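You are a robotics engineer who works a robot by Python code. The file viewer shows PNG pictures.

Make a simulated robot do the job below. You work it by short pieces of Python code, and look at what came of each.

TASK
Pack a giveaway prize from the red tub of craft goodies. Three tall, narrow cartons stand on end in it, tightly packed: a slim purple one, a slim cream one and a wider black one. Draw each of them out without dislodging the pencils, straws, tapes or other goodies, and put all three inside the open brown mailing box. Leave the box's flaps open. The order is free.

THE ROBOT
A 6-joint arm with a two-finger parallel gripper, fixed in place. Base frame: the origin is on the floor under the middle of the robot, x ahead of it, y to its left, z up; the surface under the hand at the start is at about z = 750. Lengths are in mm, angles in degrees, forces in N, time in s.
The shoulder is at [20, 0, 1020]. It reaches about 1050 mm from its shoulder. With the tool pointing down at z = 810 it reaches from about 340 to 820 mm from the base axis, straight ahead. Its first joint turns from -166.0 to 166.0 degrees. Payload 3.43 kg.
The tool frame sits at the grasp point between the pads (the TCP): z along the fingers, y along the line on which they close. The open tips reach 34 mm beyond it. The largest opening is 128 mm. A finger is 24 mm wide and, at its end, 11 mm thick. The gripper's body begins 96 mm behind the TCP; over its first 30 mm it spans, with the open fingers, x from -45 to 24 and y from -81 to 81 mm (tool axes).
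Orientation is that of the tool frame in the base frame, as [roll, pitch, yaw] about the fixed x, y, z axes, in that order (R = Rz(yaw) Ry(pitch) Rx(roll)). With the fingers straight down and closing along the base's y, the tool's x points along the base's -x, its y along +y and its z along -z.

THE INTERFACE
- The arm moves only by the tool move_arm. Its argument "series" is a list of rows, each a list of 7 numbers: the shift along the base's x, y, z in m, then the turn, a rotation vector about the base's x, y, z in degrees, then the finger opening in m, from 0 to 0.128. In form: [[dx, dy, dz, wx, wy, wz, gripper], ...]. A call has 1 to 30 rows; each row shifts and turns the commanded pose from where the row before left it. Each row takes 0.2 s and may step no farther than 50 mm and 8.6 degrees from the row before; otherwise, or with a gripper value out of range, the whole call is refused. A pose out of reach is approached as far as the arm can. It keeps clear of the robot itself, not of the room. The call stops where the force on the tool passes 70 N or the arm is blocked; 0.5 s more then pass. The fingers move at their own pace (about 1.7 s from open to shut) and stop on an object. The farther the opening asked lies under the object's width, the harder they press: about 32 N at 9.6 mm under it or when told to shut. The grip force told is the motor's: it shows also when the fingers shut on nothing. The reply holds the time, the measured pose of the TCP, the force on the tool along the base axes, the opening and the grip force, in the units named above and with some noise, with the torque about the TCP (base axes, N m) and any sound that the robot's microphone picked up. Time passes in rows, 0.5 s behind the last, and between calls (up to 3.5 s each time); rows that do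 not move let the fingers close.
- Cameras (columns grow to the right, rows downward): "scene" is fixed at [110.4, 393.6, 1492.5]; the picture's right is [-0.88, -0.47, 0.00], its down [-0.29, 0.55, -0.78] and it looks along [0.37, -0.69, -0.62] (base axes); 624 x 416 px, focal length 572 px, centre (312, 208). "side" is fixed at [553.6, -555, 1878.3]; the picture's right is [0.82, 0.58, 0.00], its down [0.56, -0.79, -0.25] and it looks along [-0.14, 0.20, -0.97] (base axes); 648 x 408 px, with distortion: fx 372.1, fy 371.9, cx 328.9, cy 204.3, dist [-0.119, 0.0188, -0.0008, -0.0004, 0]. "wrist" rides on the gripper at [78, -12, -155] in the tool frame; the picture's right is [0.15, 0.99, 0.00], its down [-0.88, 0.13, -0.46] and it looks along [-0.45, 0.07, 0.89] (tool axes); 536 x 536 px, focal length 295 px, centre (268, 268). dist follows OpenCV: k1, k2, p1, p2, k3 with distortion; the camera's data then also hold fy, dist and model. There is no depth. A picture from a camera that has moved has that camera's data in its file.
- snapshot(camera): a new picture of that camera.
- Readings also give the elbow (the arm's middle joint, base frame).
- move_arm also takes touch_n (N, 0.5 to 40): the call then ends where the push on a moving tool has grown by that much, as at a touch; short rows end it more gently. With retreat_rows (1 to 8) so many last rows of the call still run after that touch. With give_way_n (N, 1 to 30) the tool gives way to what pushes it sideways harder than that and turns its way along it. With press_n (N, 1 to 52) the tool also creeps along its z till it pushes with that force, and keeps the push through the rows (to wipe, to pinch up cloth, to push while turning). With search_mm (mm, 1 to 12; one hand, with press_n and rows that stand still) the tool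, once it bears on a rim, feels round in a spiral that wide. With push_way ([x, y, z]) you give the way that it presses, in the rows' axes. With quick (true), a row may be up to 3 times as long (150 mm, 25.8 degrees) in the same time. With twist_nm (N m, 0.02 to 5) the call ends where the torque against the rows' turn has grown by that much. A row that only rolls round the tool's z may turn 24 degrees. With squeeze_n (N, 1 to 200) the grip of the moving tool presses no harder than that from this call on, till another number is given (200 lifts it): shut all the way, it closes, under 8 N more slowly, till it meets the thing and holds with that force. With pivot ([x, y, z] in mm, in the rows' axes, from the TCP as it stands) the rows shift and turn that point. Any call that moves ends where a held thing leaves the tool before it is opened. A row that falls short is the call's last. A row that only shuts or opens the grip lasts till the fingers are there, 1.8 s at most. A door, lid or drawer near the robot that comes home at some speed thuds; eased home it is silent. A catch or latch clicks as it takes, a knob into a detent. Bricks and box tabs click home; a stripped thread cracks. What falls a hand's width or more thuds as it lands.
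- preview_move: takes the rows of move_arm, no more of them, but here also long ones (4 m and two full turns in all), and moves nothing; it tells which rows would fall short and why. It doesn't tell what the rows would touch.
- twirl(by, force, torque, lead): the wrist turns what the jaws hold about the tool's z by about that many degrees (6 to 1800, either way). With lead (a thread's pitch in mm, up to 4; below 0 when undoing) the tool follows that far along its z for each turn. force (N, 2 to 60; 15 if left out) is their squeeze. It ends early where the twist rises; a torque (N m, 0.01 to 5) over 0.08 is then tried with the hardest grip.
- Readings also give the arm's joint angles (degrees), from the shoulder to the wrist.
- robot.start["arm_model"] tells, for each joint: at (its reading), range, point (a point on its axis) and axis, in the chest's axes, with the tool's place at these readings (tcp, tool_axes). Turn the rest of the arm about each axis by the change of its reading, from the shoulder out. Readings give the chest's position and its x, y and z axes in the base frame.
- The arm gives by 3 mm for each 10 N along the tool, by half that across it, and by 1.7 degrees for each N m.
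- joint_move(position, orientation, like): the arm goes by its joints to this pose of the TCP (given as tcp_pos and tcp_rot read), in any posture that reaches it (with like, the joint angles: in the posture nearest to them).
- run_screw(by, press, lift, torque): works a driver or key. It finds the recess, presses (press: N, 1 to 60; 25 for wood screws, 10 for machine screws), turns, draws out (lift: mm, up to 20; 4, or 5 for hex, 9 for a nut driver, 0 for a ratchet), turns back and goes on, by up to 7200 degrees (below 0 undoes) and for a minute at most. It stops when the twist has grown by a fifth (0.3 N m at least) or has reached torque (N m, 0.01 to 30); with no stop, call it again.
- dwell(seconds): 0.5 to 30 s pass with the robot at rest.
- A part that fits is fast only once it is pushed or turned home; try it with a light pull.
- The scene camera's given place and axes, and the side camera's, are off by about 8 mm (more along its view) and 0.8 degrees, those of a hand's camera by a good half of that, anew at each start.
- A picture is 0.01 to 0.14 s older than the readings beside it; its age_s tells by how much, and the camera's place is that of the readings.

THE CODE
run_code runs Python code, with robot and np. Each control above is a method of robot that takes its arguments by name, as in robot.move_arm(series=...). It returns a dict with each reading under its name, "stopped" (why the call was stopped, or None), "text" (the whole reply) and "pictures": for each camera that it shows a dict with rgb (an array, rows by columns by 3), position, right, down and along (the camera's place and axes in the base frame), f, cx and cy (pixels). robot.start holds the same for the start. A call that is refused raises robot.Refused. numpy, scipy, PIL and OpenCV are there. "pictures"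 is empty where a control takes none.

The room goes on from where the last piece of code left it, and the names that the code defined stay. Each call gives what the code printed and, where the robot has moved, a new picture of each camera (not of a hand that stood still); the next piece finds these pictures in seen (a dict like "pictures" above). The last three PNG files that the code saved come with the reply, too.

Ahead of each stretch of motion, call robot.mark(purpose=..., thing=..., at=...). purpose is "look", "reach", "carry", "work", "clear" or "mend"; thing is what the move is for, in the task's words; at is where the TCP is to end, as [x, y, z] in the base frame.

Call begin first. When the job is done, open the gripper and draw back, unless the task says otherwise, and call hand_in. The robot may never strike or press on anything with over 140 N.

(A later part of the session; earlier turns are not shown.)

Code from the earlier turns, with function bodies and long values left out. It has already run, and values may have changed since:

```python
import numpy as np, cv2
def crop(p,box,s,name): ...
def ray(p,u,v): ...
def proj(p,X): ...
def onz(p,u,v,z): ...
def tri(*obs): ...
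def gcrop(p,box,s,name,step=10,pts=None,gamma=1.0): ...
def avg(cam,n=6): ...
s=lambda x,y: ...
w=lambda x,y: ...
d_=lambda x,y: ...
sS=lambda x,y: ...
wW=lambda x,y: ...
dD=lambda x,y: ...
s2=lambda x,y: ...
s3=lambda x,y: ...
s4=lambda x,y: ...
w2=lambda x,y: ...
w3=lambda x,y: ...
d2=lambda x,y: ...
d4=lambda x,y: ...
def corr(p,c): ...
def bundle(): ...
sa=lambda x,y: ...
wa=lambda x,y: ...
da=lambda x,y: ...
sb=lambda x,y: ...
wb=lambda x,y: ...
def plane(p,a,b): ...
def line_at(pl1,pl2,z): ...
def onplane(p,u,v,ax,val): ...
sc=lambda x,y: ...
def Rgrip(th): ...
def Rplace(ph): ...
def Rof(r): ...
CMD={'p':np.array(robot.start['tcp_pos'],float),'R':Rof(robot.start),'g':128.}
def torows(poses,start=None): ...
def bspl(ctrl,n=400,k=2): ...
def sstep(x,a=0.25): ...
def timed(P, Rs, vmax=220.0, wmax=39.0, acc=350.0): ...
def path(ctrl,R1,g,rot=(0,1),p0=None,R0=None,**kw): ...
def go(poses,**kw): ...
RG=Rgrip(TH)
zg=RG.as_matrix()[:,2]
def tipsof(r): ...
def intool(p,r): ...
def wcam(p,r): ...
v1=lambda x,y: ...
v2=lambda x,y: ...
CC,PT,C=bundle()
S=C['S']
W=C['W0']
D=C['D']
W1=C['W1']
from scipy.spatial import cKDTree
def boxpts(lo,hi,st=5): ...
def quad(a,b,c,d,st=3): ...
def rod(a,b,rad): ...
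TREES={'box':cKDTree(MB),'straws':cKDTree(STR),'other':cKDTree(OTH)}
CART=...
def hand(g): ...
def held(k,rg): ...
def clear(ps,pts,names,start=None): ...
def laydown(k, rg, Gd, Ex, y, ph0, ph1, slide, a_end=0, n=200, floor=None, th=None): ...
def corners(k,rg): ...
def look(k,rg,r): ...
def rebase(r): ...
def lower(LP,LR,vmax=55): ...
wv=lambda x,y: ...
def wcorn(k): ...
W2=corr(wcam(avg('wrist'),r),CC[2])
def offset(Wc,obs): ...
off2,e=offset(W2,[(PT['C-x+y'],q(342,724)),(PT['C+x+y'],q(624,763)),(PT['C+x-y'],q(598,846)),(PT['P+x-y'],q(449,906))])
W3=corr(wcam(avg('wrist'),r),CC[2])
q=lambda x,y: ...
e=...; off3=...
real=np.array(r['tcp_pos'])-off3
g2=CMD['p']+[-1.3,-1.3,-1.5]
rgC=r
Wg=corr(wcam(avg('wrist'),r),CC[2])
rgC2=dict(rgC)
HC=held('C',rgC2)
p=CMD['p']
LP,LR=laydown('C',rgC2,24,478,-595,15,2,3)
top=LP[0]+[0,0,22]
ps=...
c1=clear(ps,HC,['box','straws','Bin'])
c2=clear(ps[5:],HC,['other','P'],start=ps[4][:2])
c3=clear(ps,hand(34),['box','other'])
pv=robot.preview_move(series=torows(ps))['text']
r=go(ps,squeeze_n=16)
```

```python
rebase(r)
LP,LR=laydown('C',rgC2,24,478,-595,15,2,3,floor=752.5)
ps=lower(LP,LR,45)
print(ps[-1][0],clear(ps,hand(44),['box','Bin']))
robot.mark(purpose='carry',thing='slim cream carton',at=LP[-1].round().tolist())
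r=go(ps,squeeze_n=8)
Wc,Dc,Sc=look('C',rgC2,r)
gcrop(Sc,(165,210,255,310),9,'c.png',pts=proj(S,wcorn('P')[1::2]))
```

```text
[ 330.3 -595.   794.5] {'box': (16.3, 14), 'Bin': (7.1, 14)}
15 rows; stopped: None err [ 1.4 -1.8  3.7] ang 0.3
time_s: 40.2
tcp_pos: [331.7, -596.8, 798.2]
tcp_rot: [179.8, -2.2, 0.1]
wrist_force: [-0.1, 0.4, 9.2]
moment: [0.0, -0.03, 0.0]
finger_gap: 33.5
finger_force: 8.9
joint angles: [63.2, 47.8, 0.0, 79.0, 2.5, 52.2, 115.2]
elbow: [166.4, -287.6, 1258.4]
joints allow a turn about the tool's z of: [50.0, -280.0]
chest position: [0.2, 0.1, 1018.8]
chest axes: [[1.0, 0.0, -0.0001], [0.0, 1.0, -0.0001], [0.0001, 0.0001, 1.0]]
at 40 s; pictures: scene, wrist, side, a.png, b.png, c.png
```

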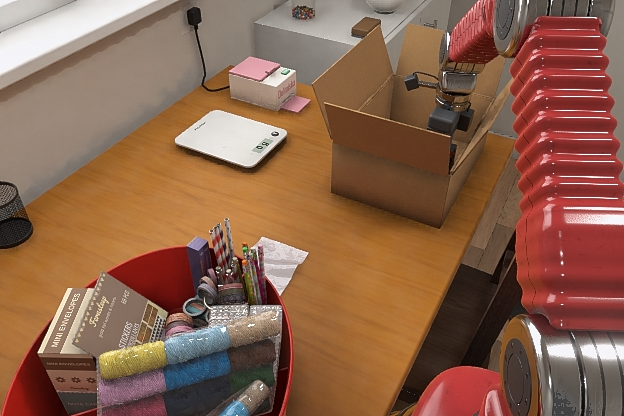

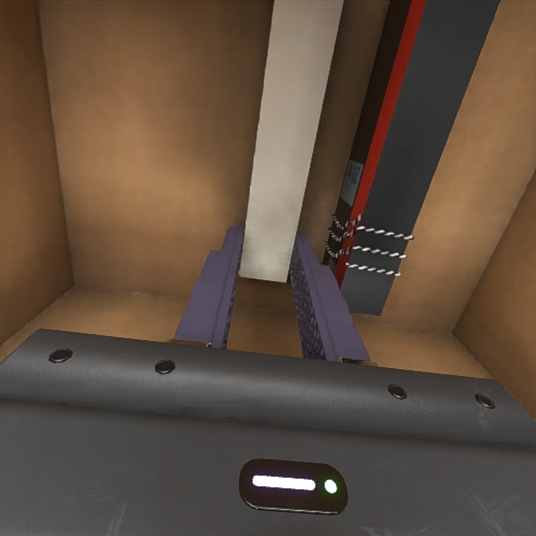

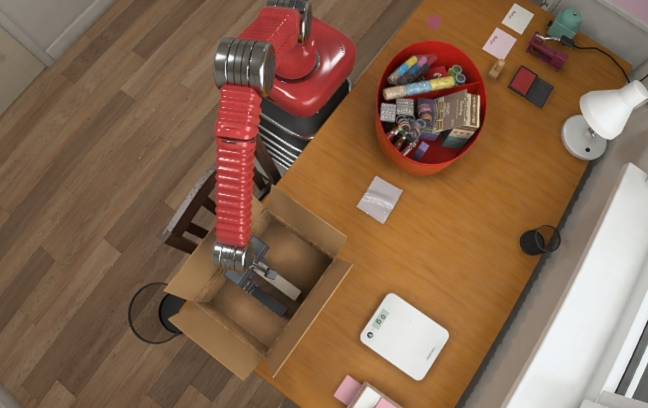

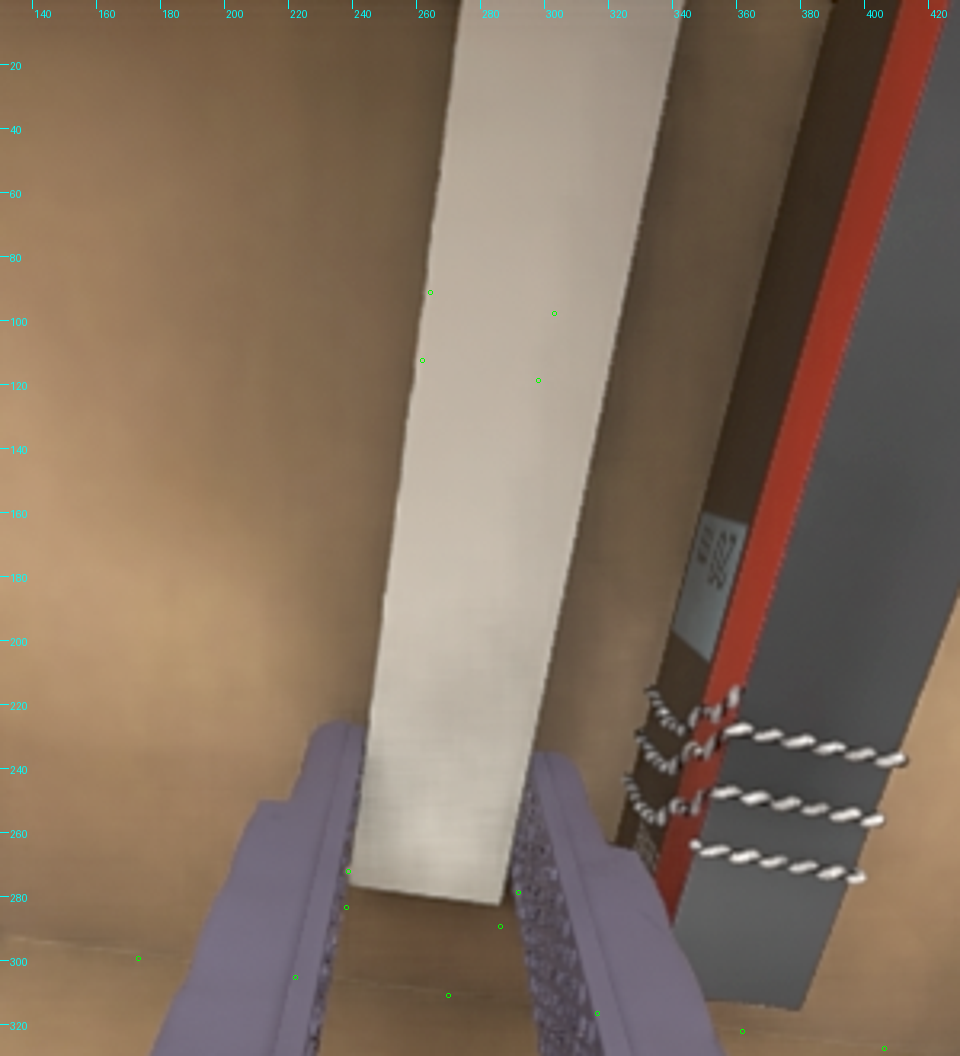

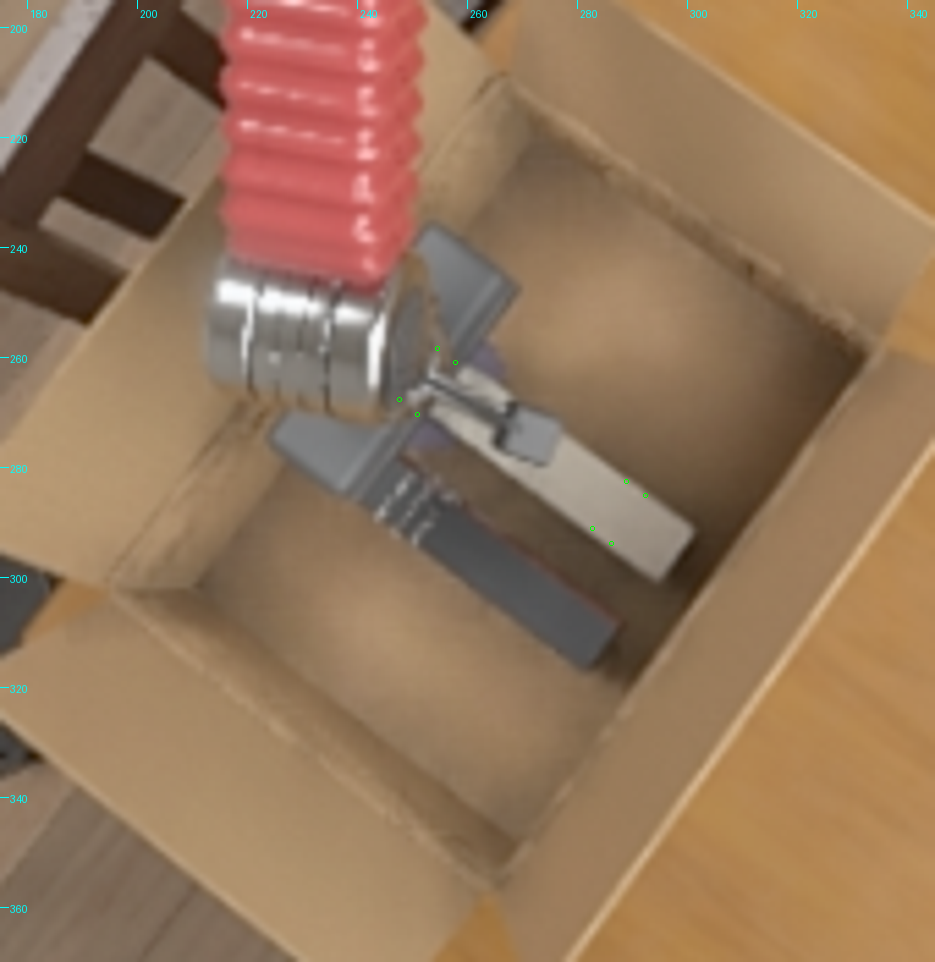

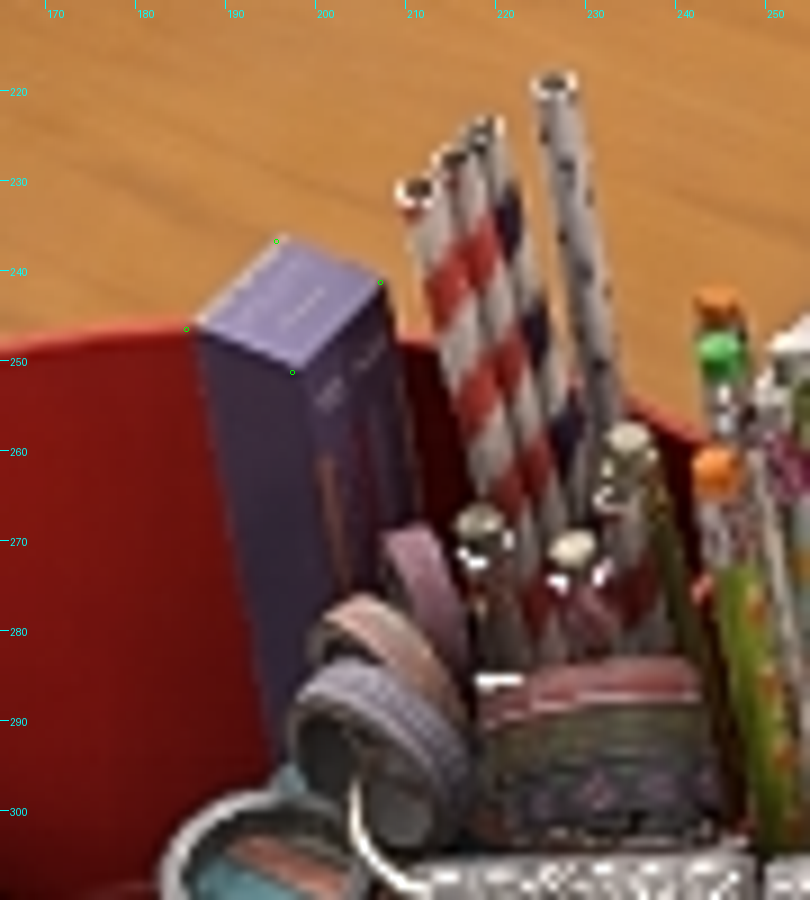

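```python
def shifted(Wc,off):
    q=dict(Wc);q['position']=Wc['position']-off;return q
W2c=shifted(W2,off2);W3c=shifted(W3,off3)
print('low pencil',tri((W,305+375/9,185+85/9),(W2c,190+168/6.5,110+613/6.5),(W3c,190+108/6,170+438/6),(W1,200+80/7,120+687/7)))
print('divider far top',tri((W,305+450/9,185+92/9),(W2c,190+220/6.5,110+650/6.5)))
print('purple top',[onz(S,165+x/9,210+y/9,921) for x,y in[(283,237),(385,283),(300,366),(195,324)]])
gcrop(W,(340,140,430,230),11,'a.png',gamma=0.7,pts=proj(W,[[x,y,898] for x in(495,500,505,510) for y in range(-70,30,10)]))
gcrop(W3c,(120,150,260,310),7,'b.png',gamma=0.7,pts=proj(W3c,[[x,-28,z] for x in(495,500,505,510) for z in range(880,925,10)]))
gcrop(Dc,(390,110,440,165),18,'c.png',gamma=0.7,pts=proj(D,[[x,y,898] for x in(500,510) for y in range(-70,30,10)]))
```

```text
low pencil (array([501.5, -53.6, 888.4]), [1.3, 0.3, 1.3, 0.3])
divider far top (array([504.3, -46.4, 896.1]), [6.2, 6.2])
purple top [array([544.8, -67.5, 921. ]), array([523.6, -66.4, 921. ]), array([524.2, -44.3, 921. ]), array([544.8, -44.2, 921. ])]
at 40 s; pictures: a.png, b.png, c.png
```

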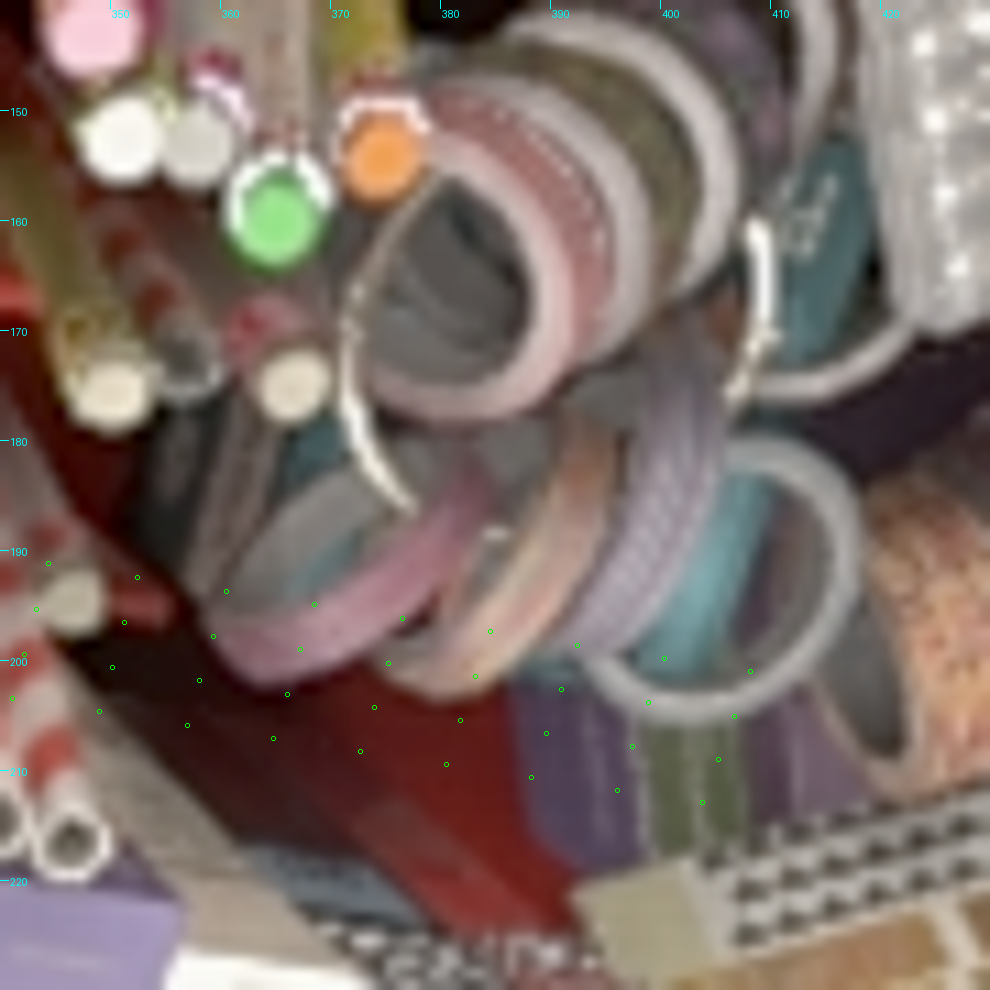

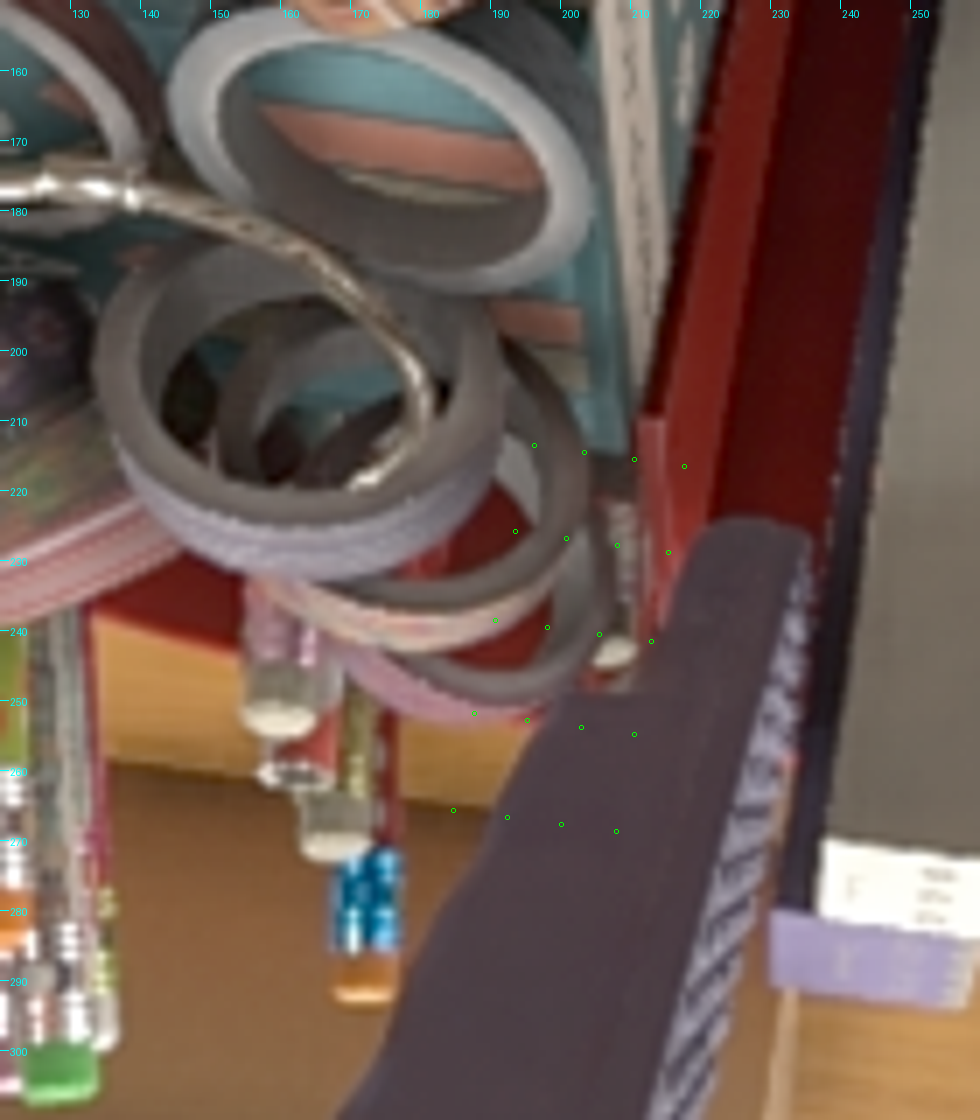

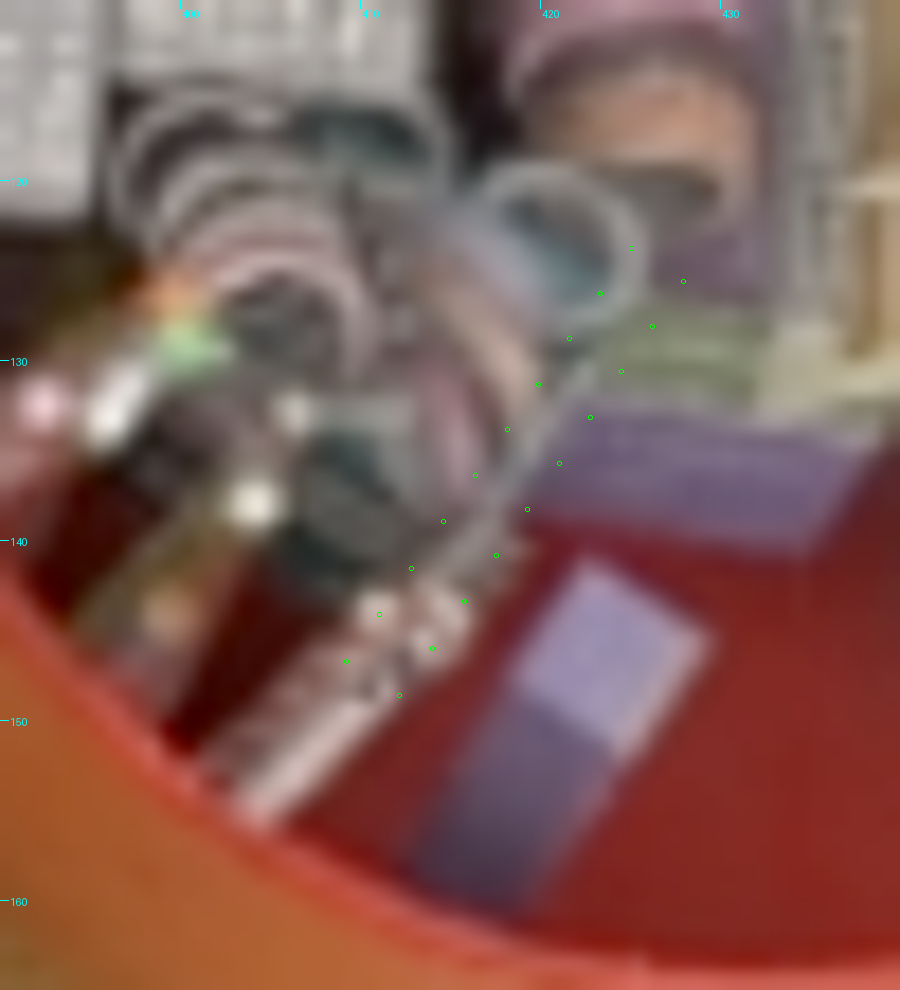

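```python
print('divider',tri((W,305+450/9,185+92/9),(W2c,190+207/6.5,110+423/6.5),(W3c,120+655/7,150+418/7)))
CART['P']=([524.1,-67,753],[545,-44.2,921]);TREES['P']=cKDTree(boxpts(*CART['P'],2))
gP=np.array([534.8,-51,896.5])-34*zg
preP=gP+[0,27,45]
rebase(r);p=CMD['p']
psP=path([[p[0],p[1],850],[p[0]+3,p[1]+8,960],[360,-515,1085],[445,-295,1095],[530,-35,1085],preP],RG,29,rot=(0.2,0.96),vmax=235)
psP=[(q,R,42 if i<4 else 29) for i,(q,R,g) in enumerate(psP)]
c=clear(psP,hand(42),['box','straws','other','P','Bin']);print(len(psP),c)
print(clear([(gP,RG,29)],hand(29),['straws','other','P'],start=(preP,RG)))
assert min(v[0] for v in c.values())>5
robot.mark(purpose='clear',thing='slim cream carton',at=CMD['p'].round().tolist())
r=go([(CMD['p']+[0,0,2],CMD['R'],42)])
assert r['finger_gap']>39
rebase(r)
robot.mark(purpose='reach',thing='slim purple carton',at=gP.round().tolist())
r=go(psP)
W4=corr(wcam(avg('wrist'),r),CC[2])
gcrop(W4,(190,150,330,290),7,'a.png',pts=proj(W4,np.vstack([wcorn('P'),[PT['st1']]])),gamma=0.7)
gcrop(avg('side'),(155,175,365,390),4.5,'b.png',step=20)
```

```text
divider (array([504.2, -36.6, 868.9]), [1.0, 0.4, 0.6])
23 {'box': (19.2, 0), 'straws': (27.6, 21), 'other': (18.8, 22), 'P': (30.5, 22), 'Bin': (7.7, 0)}
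{'straws': (3.2, 0), 'other': (6.3, 0), 'P': (3.8, 0)}
1 rows; stopped: None err [-1.   0.6 -2.4] ang 0.1
time_s: 41.0
tcp_pos: [330.7, -596.2, 797.8]
tcp_rot: [179.9, -2.2, 0.1]
wrist_force: [-0.3, 0.7, -0.9]
moment: [0.02, 0.02, 0.04]
finger_gap: 42.5
finger_force: 0.0
joint angles: [63.2, 47.9, 0.0, 78.9, 2.4, 52.1, 115.2]
elbow: [166.2, -289.1, 1259.3]
joints allow a turn about the tool's z of: [50.0, -280.0]
chest position: [0.2, 0.0, 1018.8]
chest axes: [[1.0, 0.0, -0.0002], [0.0, 1.0, 0.0], [0.0002, 0.0, 1.0]]
23 rows; stopped: None err [ 1.   0.3 -2.2] ang 0.45
time_s: 46.1
tcp_pos: [535.8, -1.8, 965.3]
tcp_rot: [-179.8, 40.4, 90.0]
wrist_force: [0.5, 0.2, -0.3]
moment: [0.03, -0.02, 0.0]
finger_gap: 30.2
finger_force: 0.0
joint angles: [-17.4, 23.6, 0.0, 103.6, -40.4, 72.3, 127.0]
elbow: [205.8, 60.8, 1368.0]
joints allow a turn about the tool's z of: [40.0, -300.0]
chest position: [0.3, 0.1, 1018.8]
chest axes: [[1.0, 0.0, -0.0003], [0.0, 1.0, 0.0], [0.0003, 0.0, 1.0]]
at 46 s; pictures: scene, wrist, side, a.png, b.png
```

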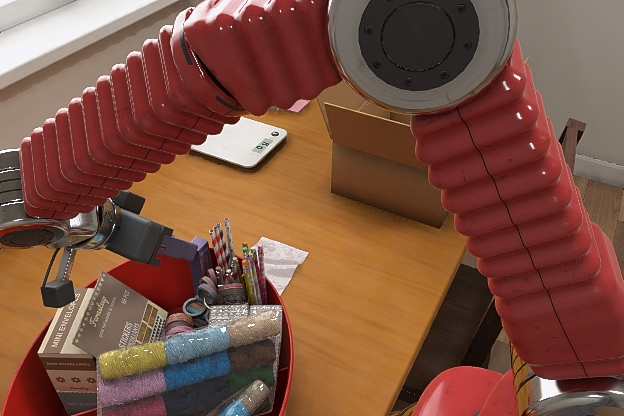

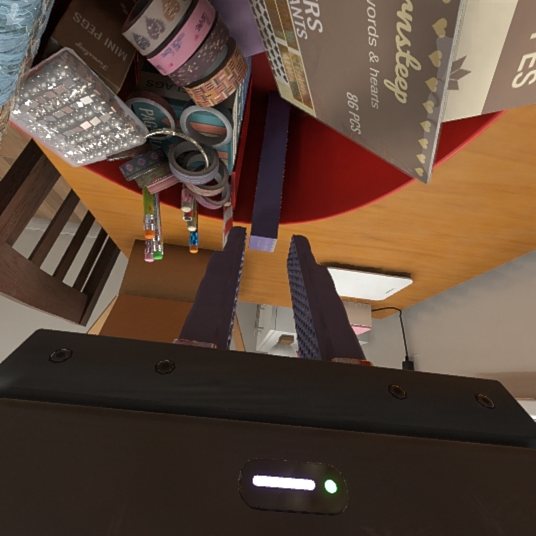

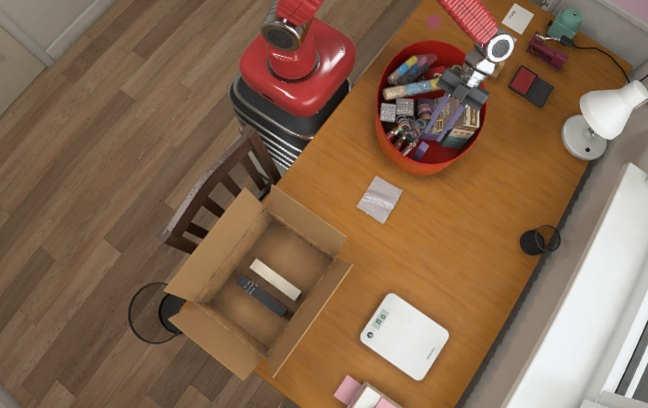

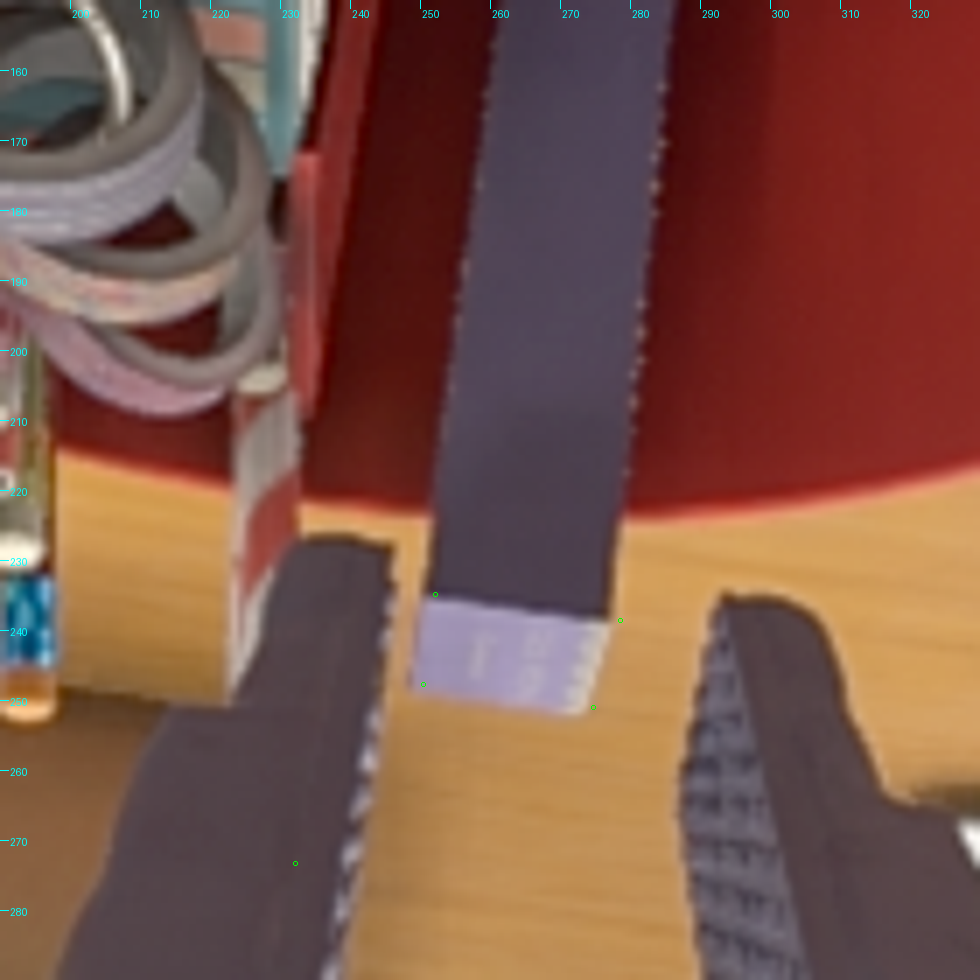

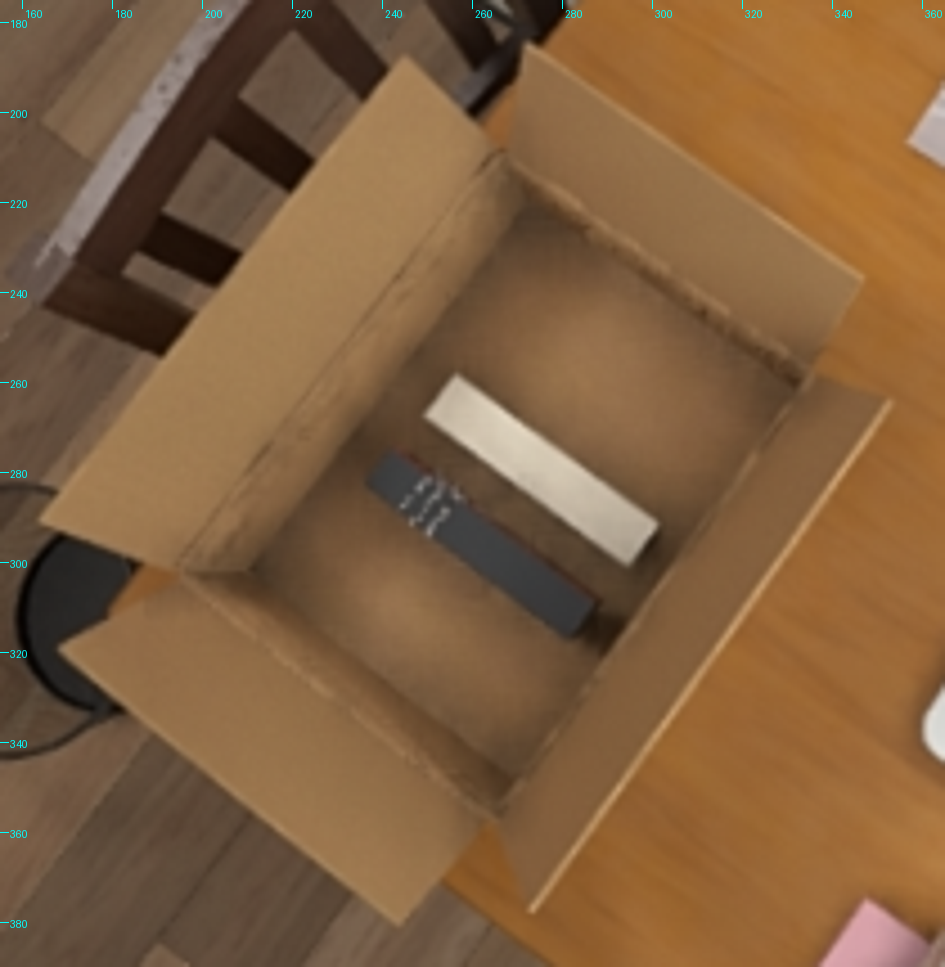

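```python
q=lambda x,y:np.array([190+x/7,150+y/7])
off4,e=offset(W4,[([524.1,-44.2,921],q(424,595)),([545,-44.2,921],q(611,621)),([545,-67,921],q(586,716)),([524.1,-67,921],q(411,690))]);print(off4,e)
assert np.linalg.norm(off4)<4
rebase(r)
gP=np.array([535.1,-51,896.5])-34*zg+off4
robot.mark(purpose='reach',thing='slim purple carton',at=gP.round().tolist())
r=go(path([gP+[0,12,20],gP],RG,29,vmax=55,acc=150))
W5=corr(wcam(avg('wrist'),r),CC[2])
gcrop(W5,(190,170,340,330),6,'a.png',pts=proj(W5,np.vstack([wcorn('P'),[PT['st1']]])),gamma=0.7)
gcrop(avg('scene'),(140,205,260,315),8,'b.png',gamma=0.8)
gcrop(avg('side'),(390,115,450,175),14,'c.png',gamma=0.8)
```

```text
[-1.3  2.6  2. ] 0.5680502360069397
7 rows; stopped: None err [-0.7  1.9  0.9] ang 0.32
time_s: 48.0
tcp_pos: [533.1, -24.7, 925.5]
tcp_rot: [-179.9, 39.8, 90.3]
wrist_force: [0.3, 0.0, 0.3]
moment: [0.01, -0.03, 0.03]
finger_gap: 30.2
finger_force: 0.0
joint angles: [-14.8, 25.3, 0.0, 107.4, -42.6, 66.2, 128.9]
elbow: [218.5, 54.0, 1361.1]
joints allow a turn about the tool's z of: [40.0, -300.0]
chest position: [0.4, 0.1, 1018.8]
chest axes: [[1.0, 0.0, -0.0004], [0.0, 1.0, 0.0], [0.0004, 0.0, 1.0]]
at 48 s; pictures: scene, wrist, side, a.png, b.png, c.png
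```

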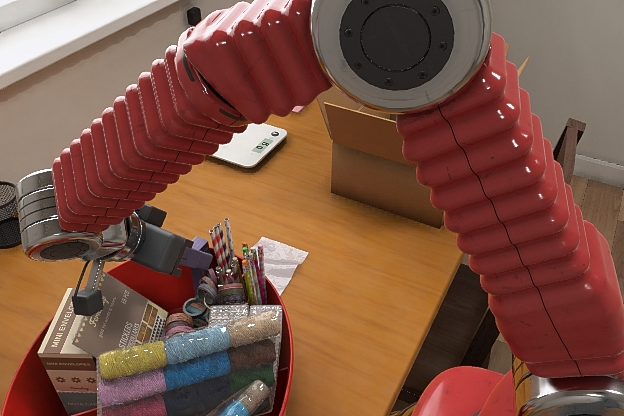

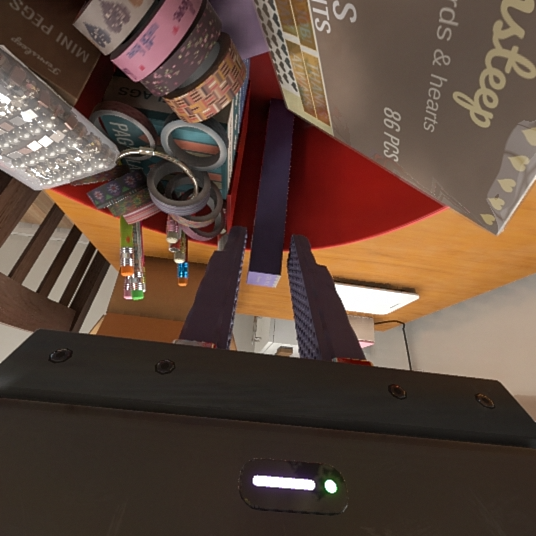

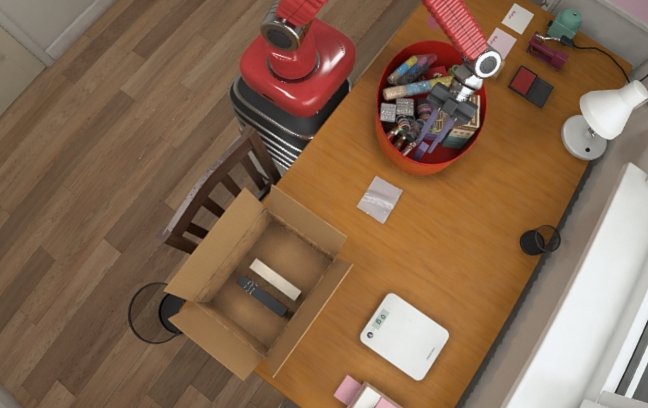

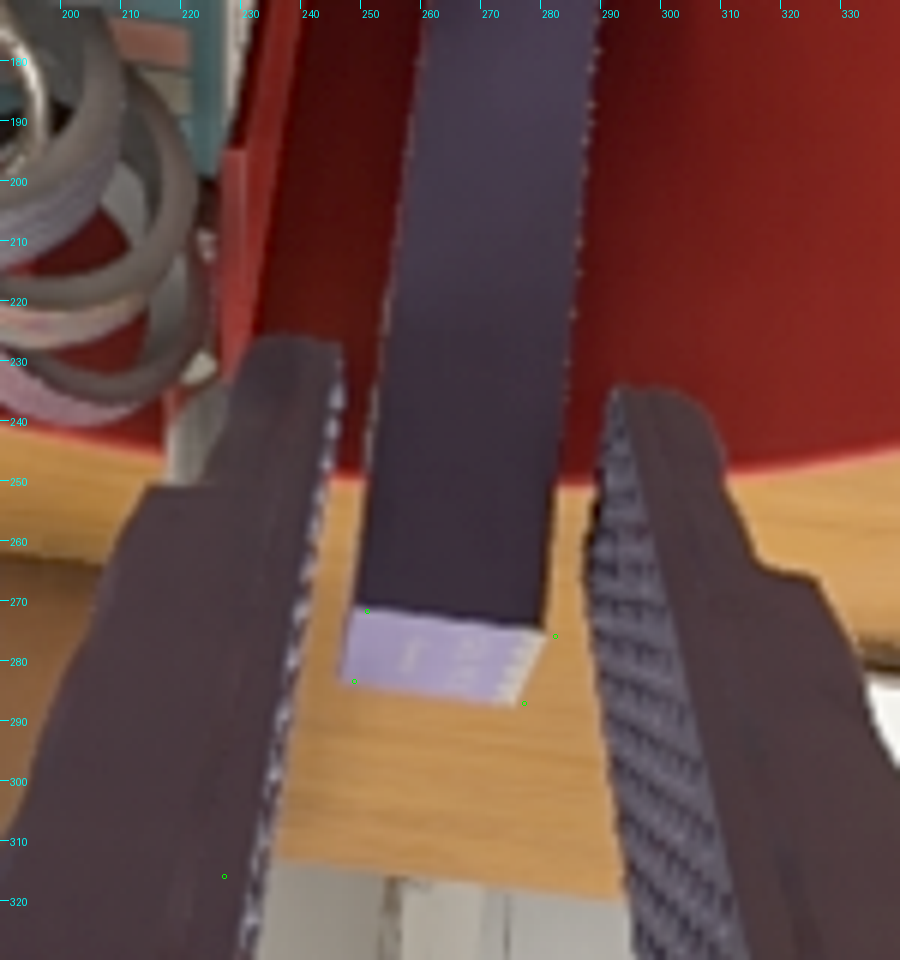

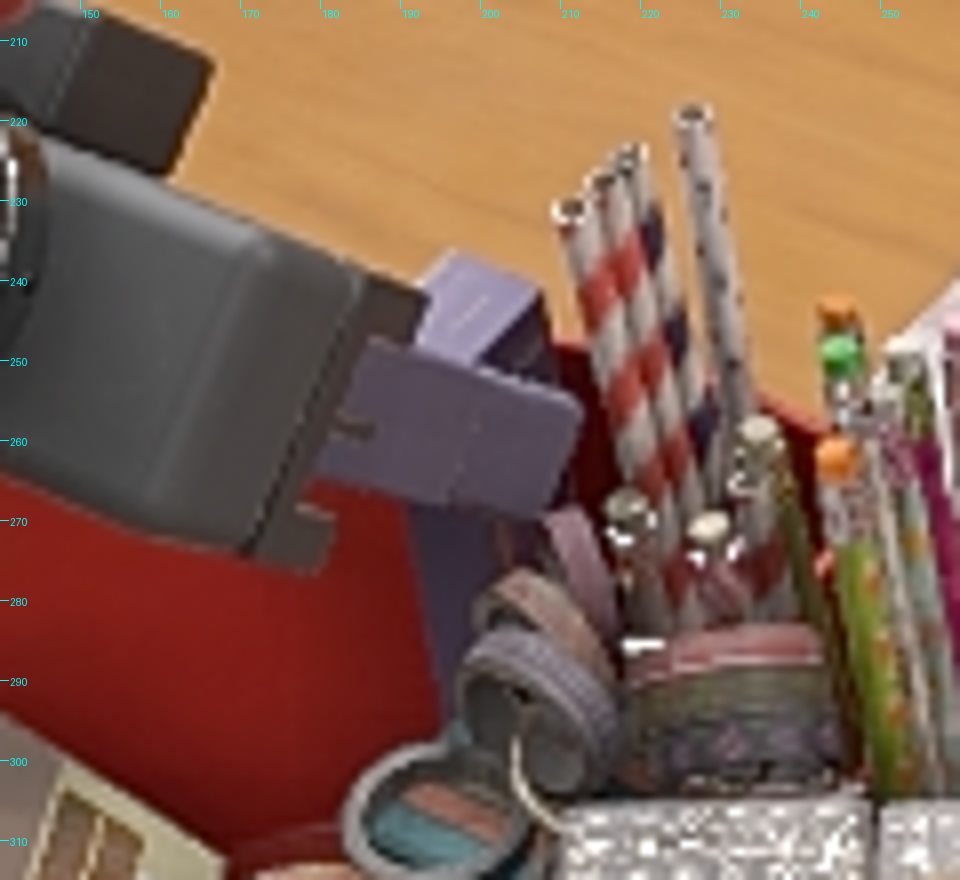

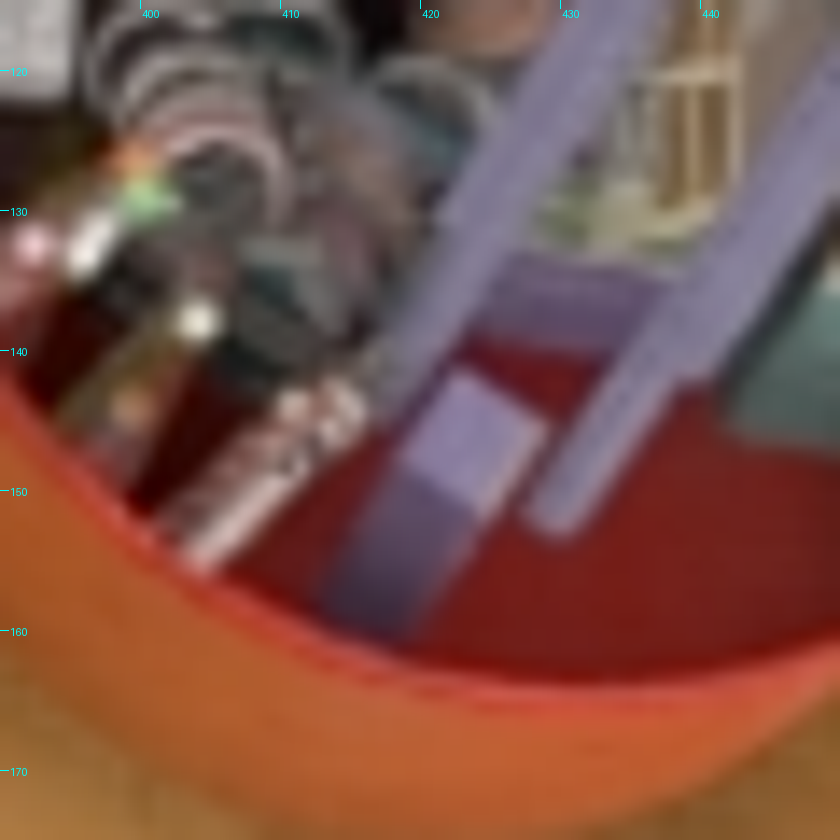

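```python
q=lambda x,y:np.array([190+x/6,170+y/6])
off5,e=offset(W5,[([524.1,-44.2,921],q(354,604)),([545,-44.2,921],q(546,630)),([545,-67,921],q(515,706)),([524.1,-67,921],q(340,683)),([524.1,-44.2,753],np.array([271,99.5])),(PT['stk'],np.array([500,233.5]))]);print(off5,e)
real=np.array(r['tcp_pos'])-off5
print('real',real,real+Rof(r).apply([[-12,-15,34],[12,-15,34]]))
print([onplane(S,140+x/8,205+y/8,0,508.5) for x,y in [(588,403),(540,522)]])
```

```text
[-1.4  0.9  0.1] 3.4206643000217127
real [534.5 -25.6 925.4] [[519.6 -56.7 906.9]
 [519.5 -38.2 891.6]]
[array([508.5, -57. , 907.8]), array([508.5, -39.5, 892.9])]
at 48 s; pictures: none, as the robot has not moved
```

```python
rebase(r)
d=np.array([0.2,-3.6,-2.6]);g2=CMD['p']+d
robot.mark(purpose='reach',thing='slim purple carton',at=g2.round().tolist())
r=go([(CMD['p']+d/2,CMD['R'],26),(g2,CMD['R'],26),(g2,CMD['R'],0)],squeeze_n=10)
rgP=dict(r);rgP['tcp_pos']=(real+d).tolist()
WgP=corr(wcam(avg('wrist'),r),CC[2])
gcrop(WgP,(190,170,340,330),6,'a.png',gamma=0.7)
if 18<r['finger_gap']<23.5 and r['finger_force']>5:
    rebase(r)
    robot.mark(purpose='carry',thing='slim purple carton',at=[330,-543,798])
    r=go(path([CMD['p']+[0,0,8],CMD['p']+[3,10,25],CMD['p']+[4,12,80]],CMD['R'],0,vmax=70,acc=150),squeeze_n=16)
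    gcrop(avg('wrist'),(150,40,390,330),3.6,'c.png',gamma=0.7,step=20)
gcrop(avg('scene'),(110,170,290,330),6,'b.png')
```

```text
3 rows; stopped: None err [ 0.4 -1.5 -0.4] ang 0.14
time_s: 49.3
tcp_pos: [533.7, -29.8, 922.5]
tcp_rot: [-179.8, 39.9, 90.3]
wrist_force: [-0.9, -0.2, 1.0]
moment: [-0.03, 0.07, -0.02]
finger_gap: 21.8
finger_force: 9.1
joint angles: [-14.3, 25.6, 0.0, 107.4, -42.9, 65.8, 128.9]
elbow: [220.7, 49.7, 1361.1]
joints allow a turn about the tool's z of: [40.0, -300.0]
chest position: [0.3, 0.1, 1018.8]
chest axes: [[1.0, 0.0, -0.0003], [0.0, 1.0, 0.0], [0.0003, 0.0, 1.0]]
9 rows; stopped: None err [-0.3 -0.1  0.9] ang 0.13
time_s: 51.4
tcp_pos: [537.4, -17.9, 1003.4]
tcp_rot: [-179.7, 40.0, 90.4]
wrist_force: [0.5, -0.3, -0.8]
moment: [0.04, 0.03, 0.02]
finger_gap: 21.3
finger_force: 15.3
joint angles: [-15.4, 20.3, 0.0, 102.3, -39.8, 74.3, 122.1]
elbow: [187.4, 49.3, 1380.7]
joints allow a turn about the tool's z of: [50.0, -290.0]
chest position: [0.4, 0.1, 1018.8]
chest axes: [[1.0, 0.0, -0.0004], [0.0, 1.0, 0.0], [0.0004, 0.0, 1.0]]
at 51 s; pictures: scene, wrist, side, a.png, c.png, b.png
```

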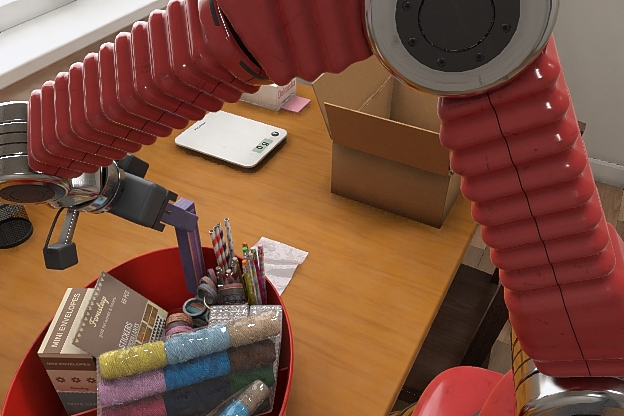

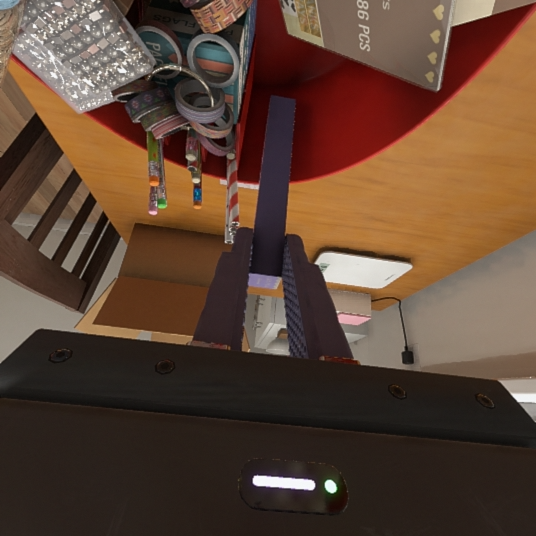

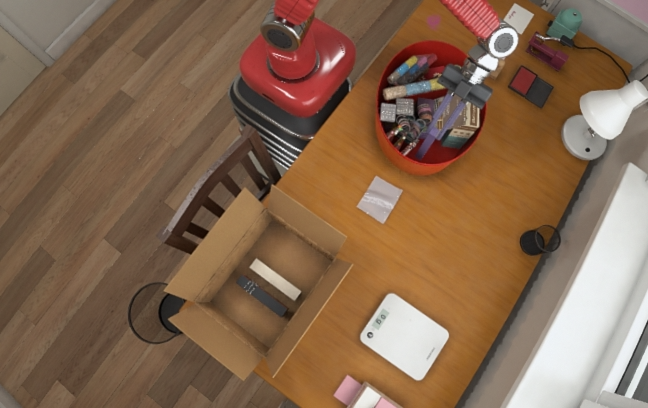

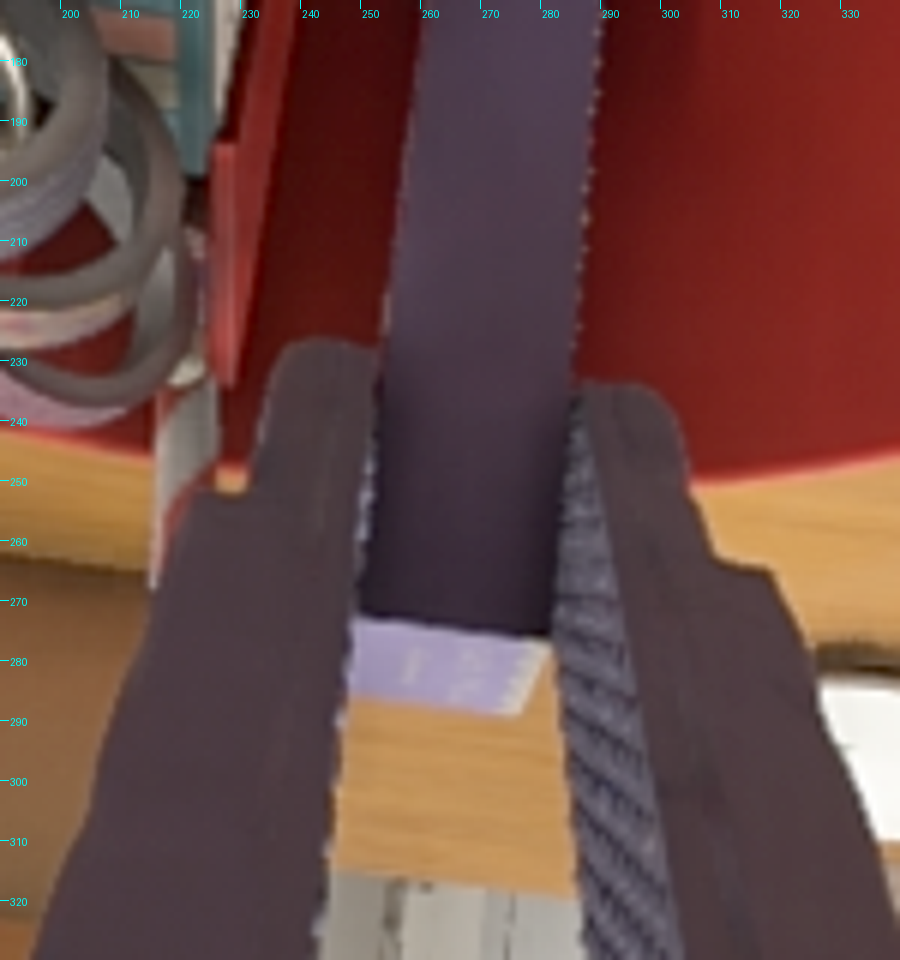

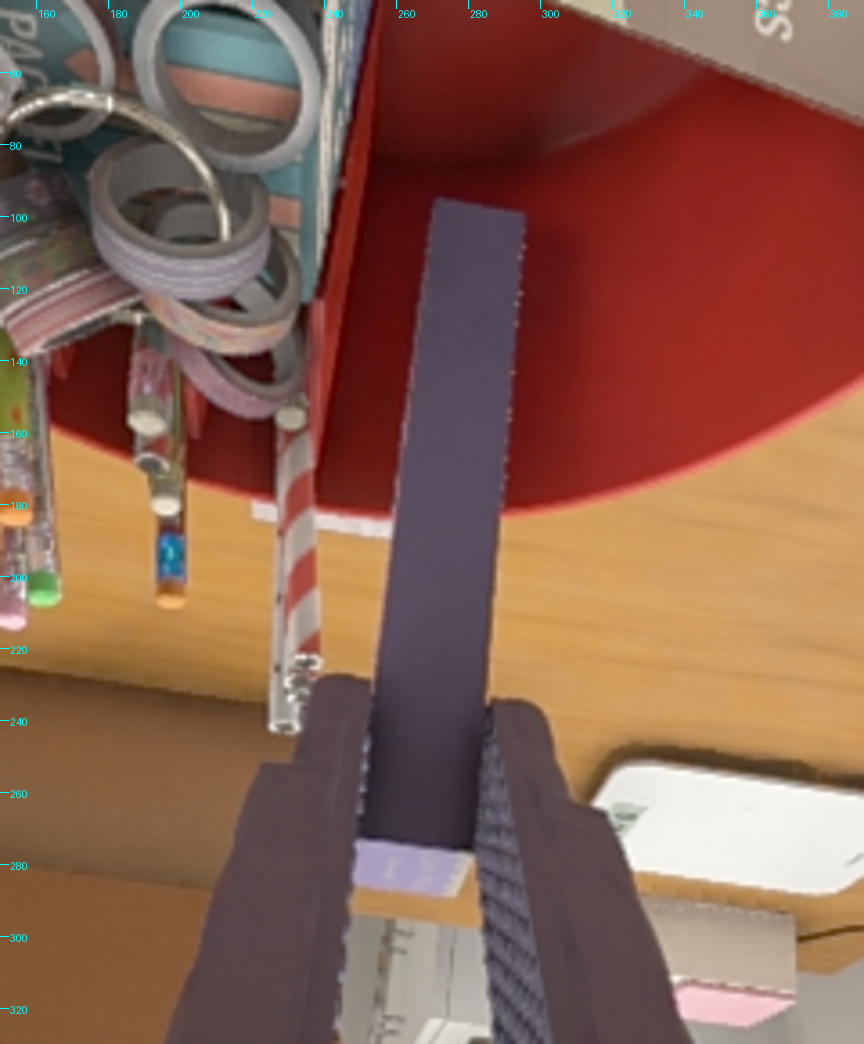

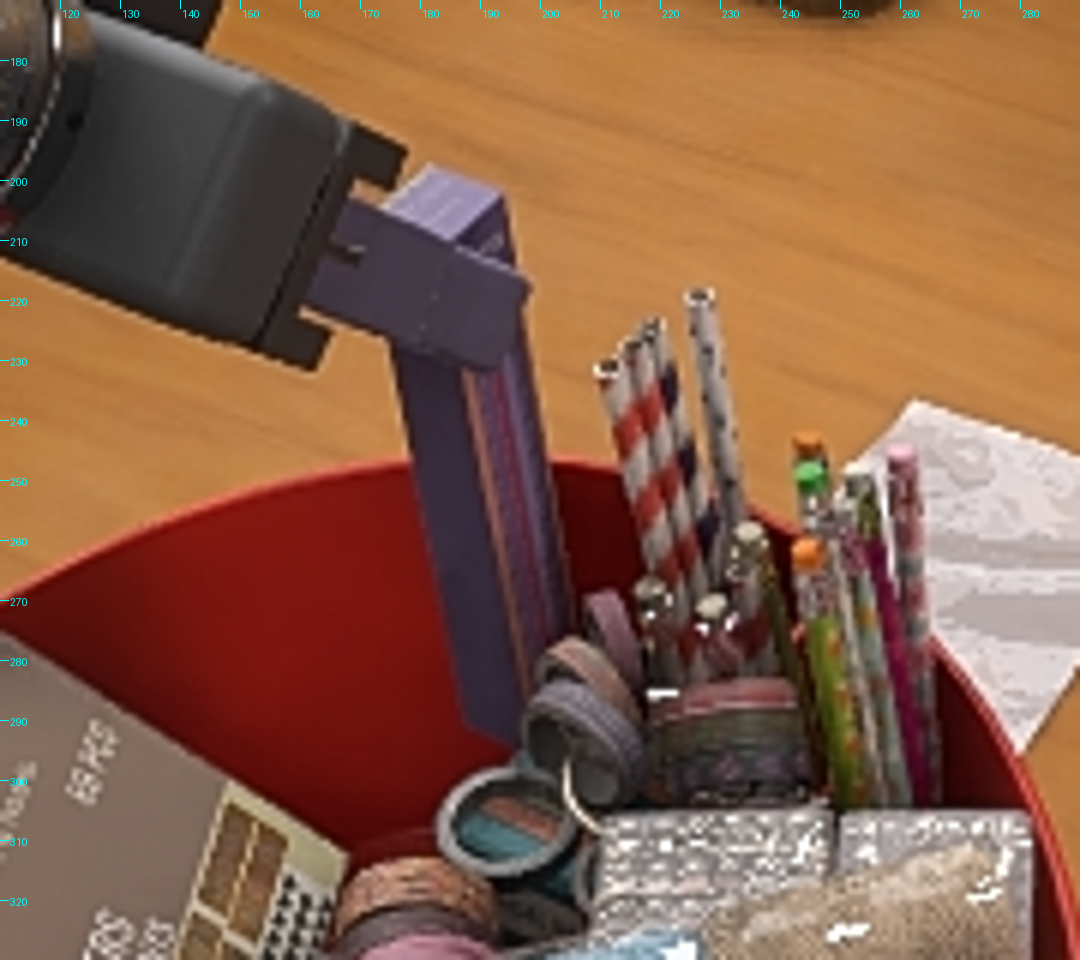

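```python
HP=held('P',rgP)
TREES['Cin']=cKDTree(boxpts([313,-613,753],[484,-578,775],2))
rebase(r);p=CMD['p']
LP,LR=laydown('P',rgP,24,478,-543,15,2,3)
top=LP[0]+[0,0,22]
ps=path([[p[0]+1,p[1],1065],[p[0]+6,p[1],1185],[480,-185,1182],[385,-385,1180],[top[0],-525,1150],[top[0],top[1],990],top],Rplace(15),0,rot=(0.15,0.80),vmax=lambda P,u:np.where(u<110,140,235))
c1=clear(ps,HP,['box','straws','Cin','other']);c3=clear(ps,hand(22),['box','other'])
print(len(ps),c1,c3,clear(ps[:18],HP,['box']),clear(ps[6:],HP,['straws'],start=ps[5][:2]),LP[0],LP[-1])
pv=robot.preview_move(series=torows(ps))['text'];print(pv)
assert 'every row' in pv and min(v[0] for c in(c1,c3) for v in c.values())>10
robot.mark(purpose='carry',thing='slim purple carton',at=LP[-1].round().tolist())
r=go(ps,squeeze_n=16)
Wc,Dc,Sc=look('P',rgP,r)
```

```text
26 {'box': (13.1, 25), 'straws': (13.7, 0), 'Cin': (24.3, 25), 'other': (23.7, 0)} {'box': (59.4, 25), 'other': (57.8, 0)} {'box': (35.4, 16)} {'straws': (41.6, 0)} [ 360.6 -543.   882.3] [ 328.8 -543.   800.4]
every row is in reach
26 rows; stopped: None err [-1.3  1.9 -0.8] ang 0.27
time_s: 57.1
tcp_pos: [359.3, -541.1, 903.5]
tcp_rot: [179.8, -14.9, -0.1]
wrist_force: [0.2, -0.4, -0.3]
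moment: [0.02, 0.02, 0.02]
finger_gap: 21.3
finger_force: 14.5
joint angles: [63.2, 32.7, 0.0, 90.5, 17.0, 51.1, 106.8]
elbow: [131.3, -221.9, 1334.3]
joints allow a turn about the tool's z of: [60.0, -280.0]
chest position: [0.2, 0.0, 1018.8]
chest axes: [[1.0, 0.0, -0.0002], [0.0, 1.0, 0.0], [0.0002, 0.0, 1.0]]
at 57 s; pictures: scene, wrist, side, a.png, b.png, c.png
```

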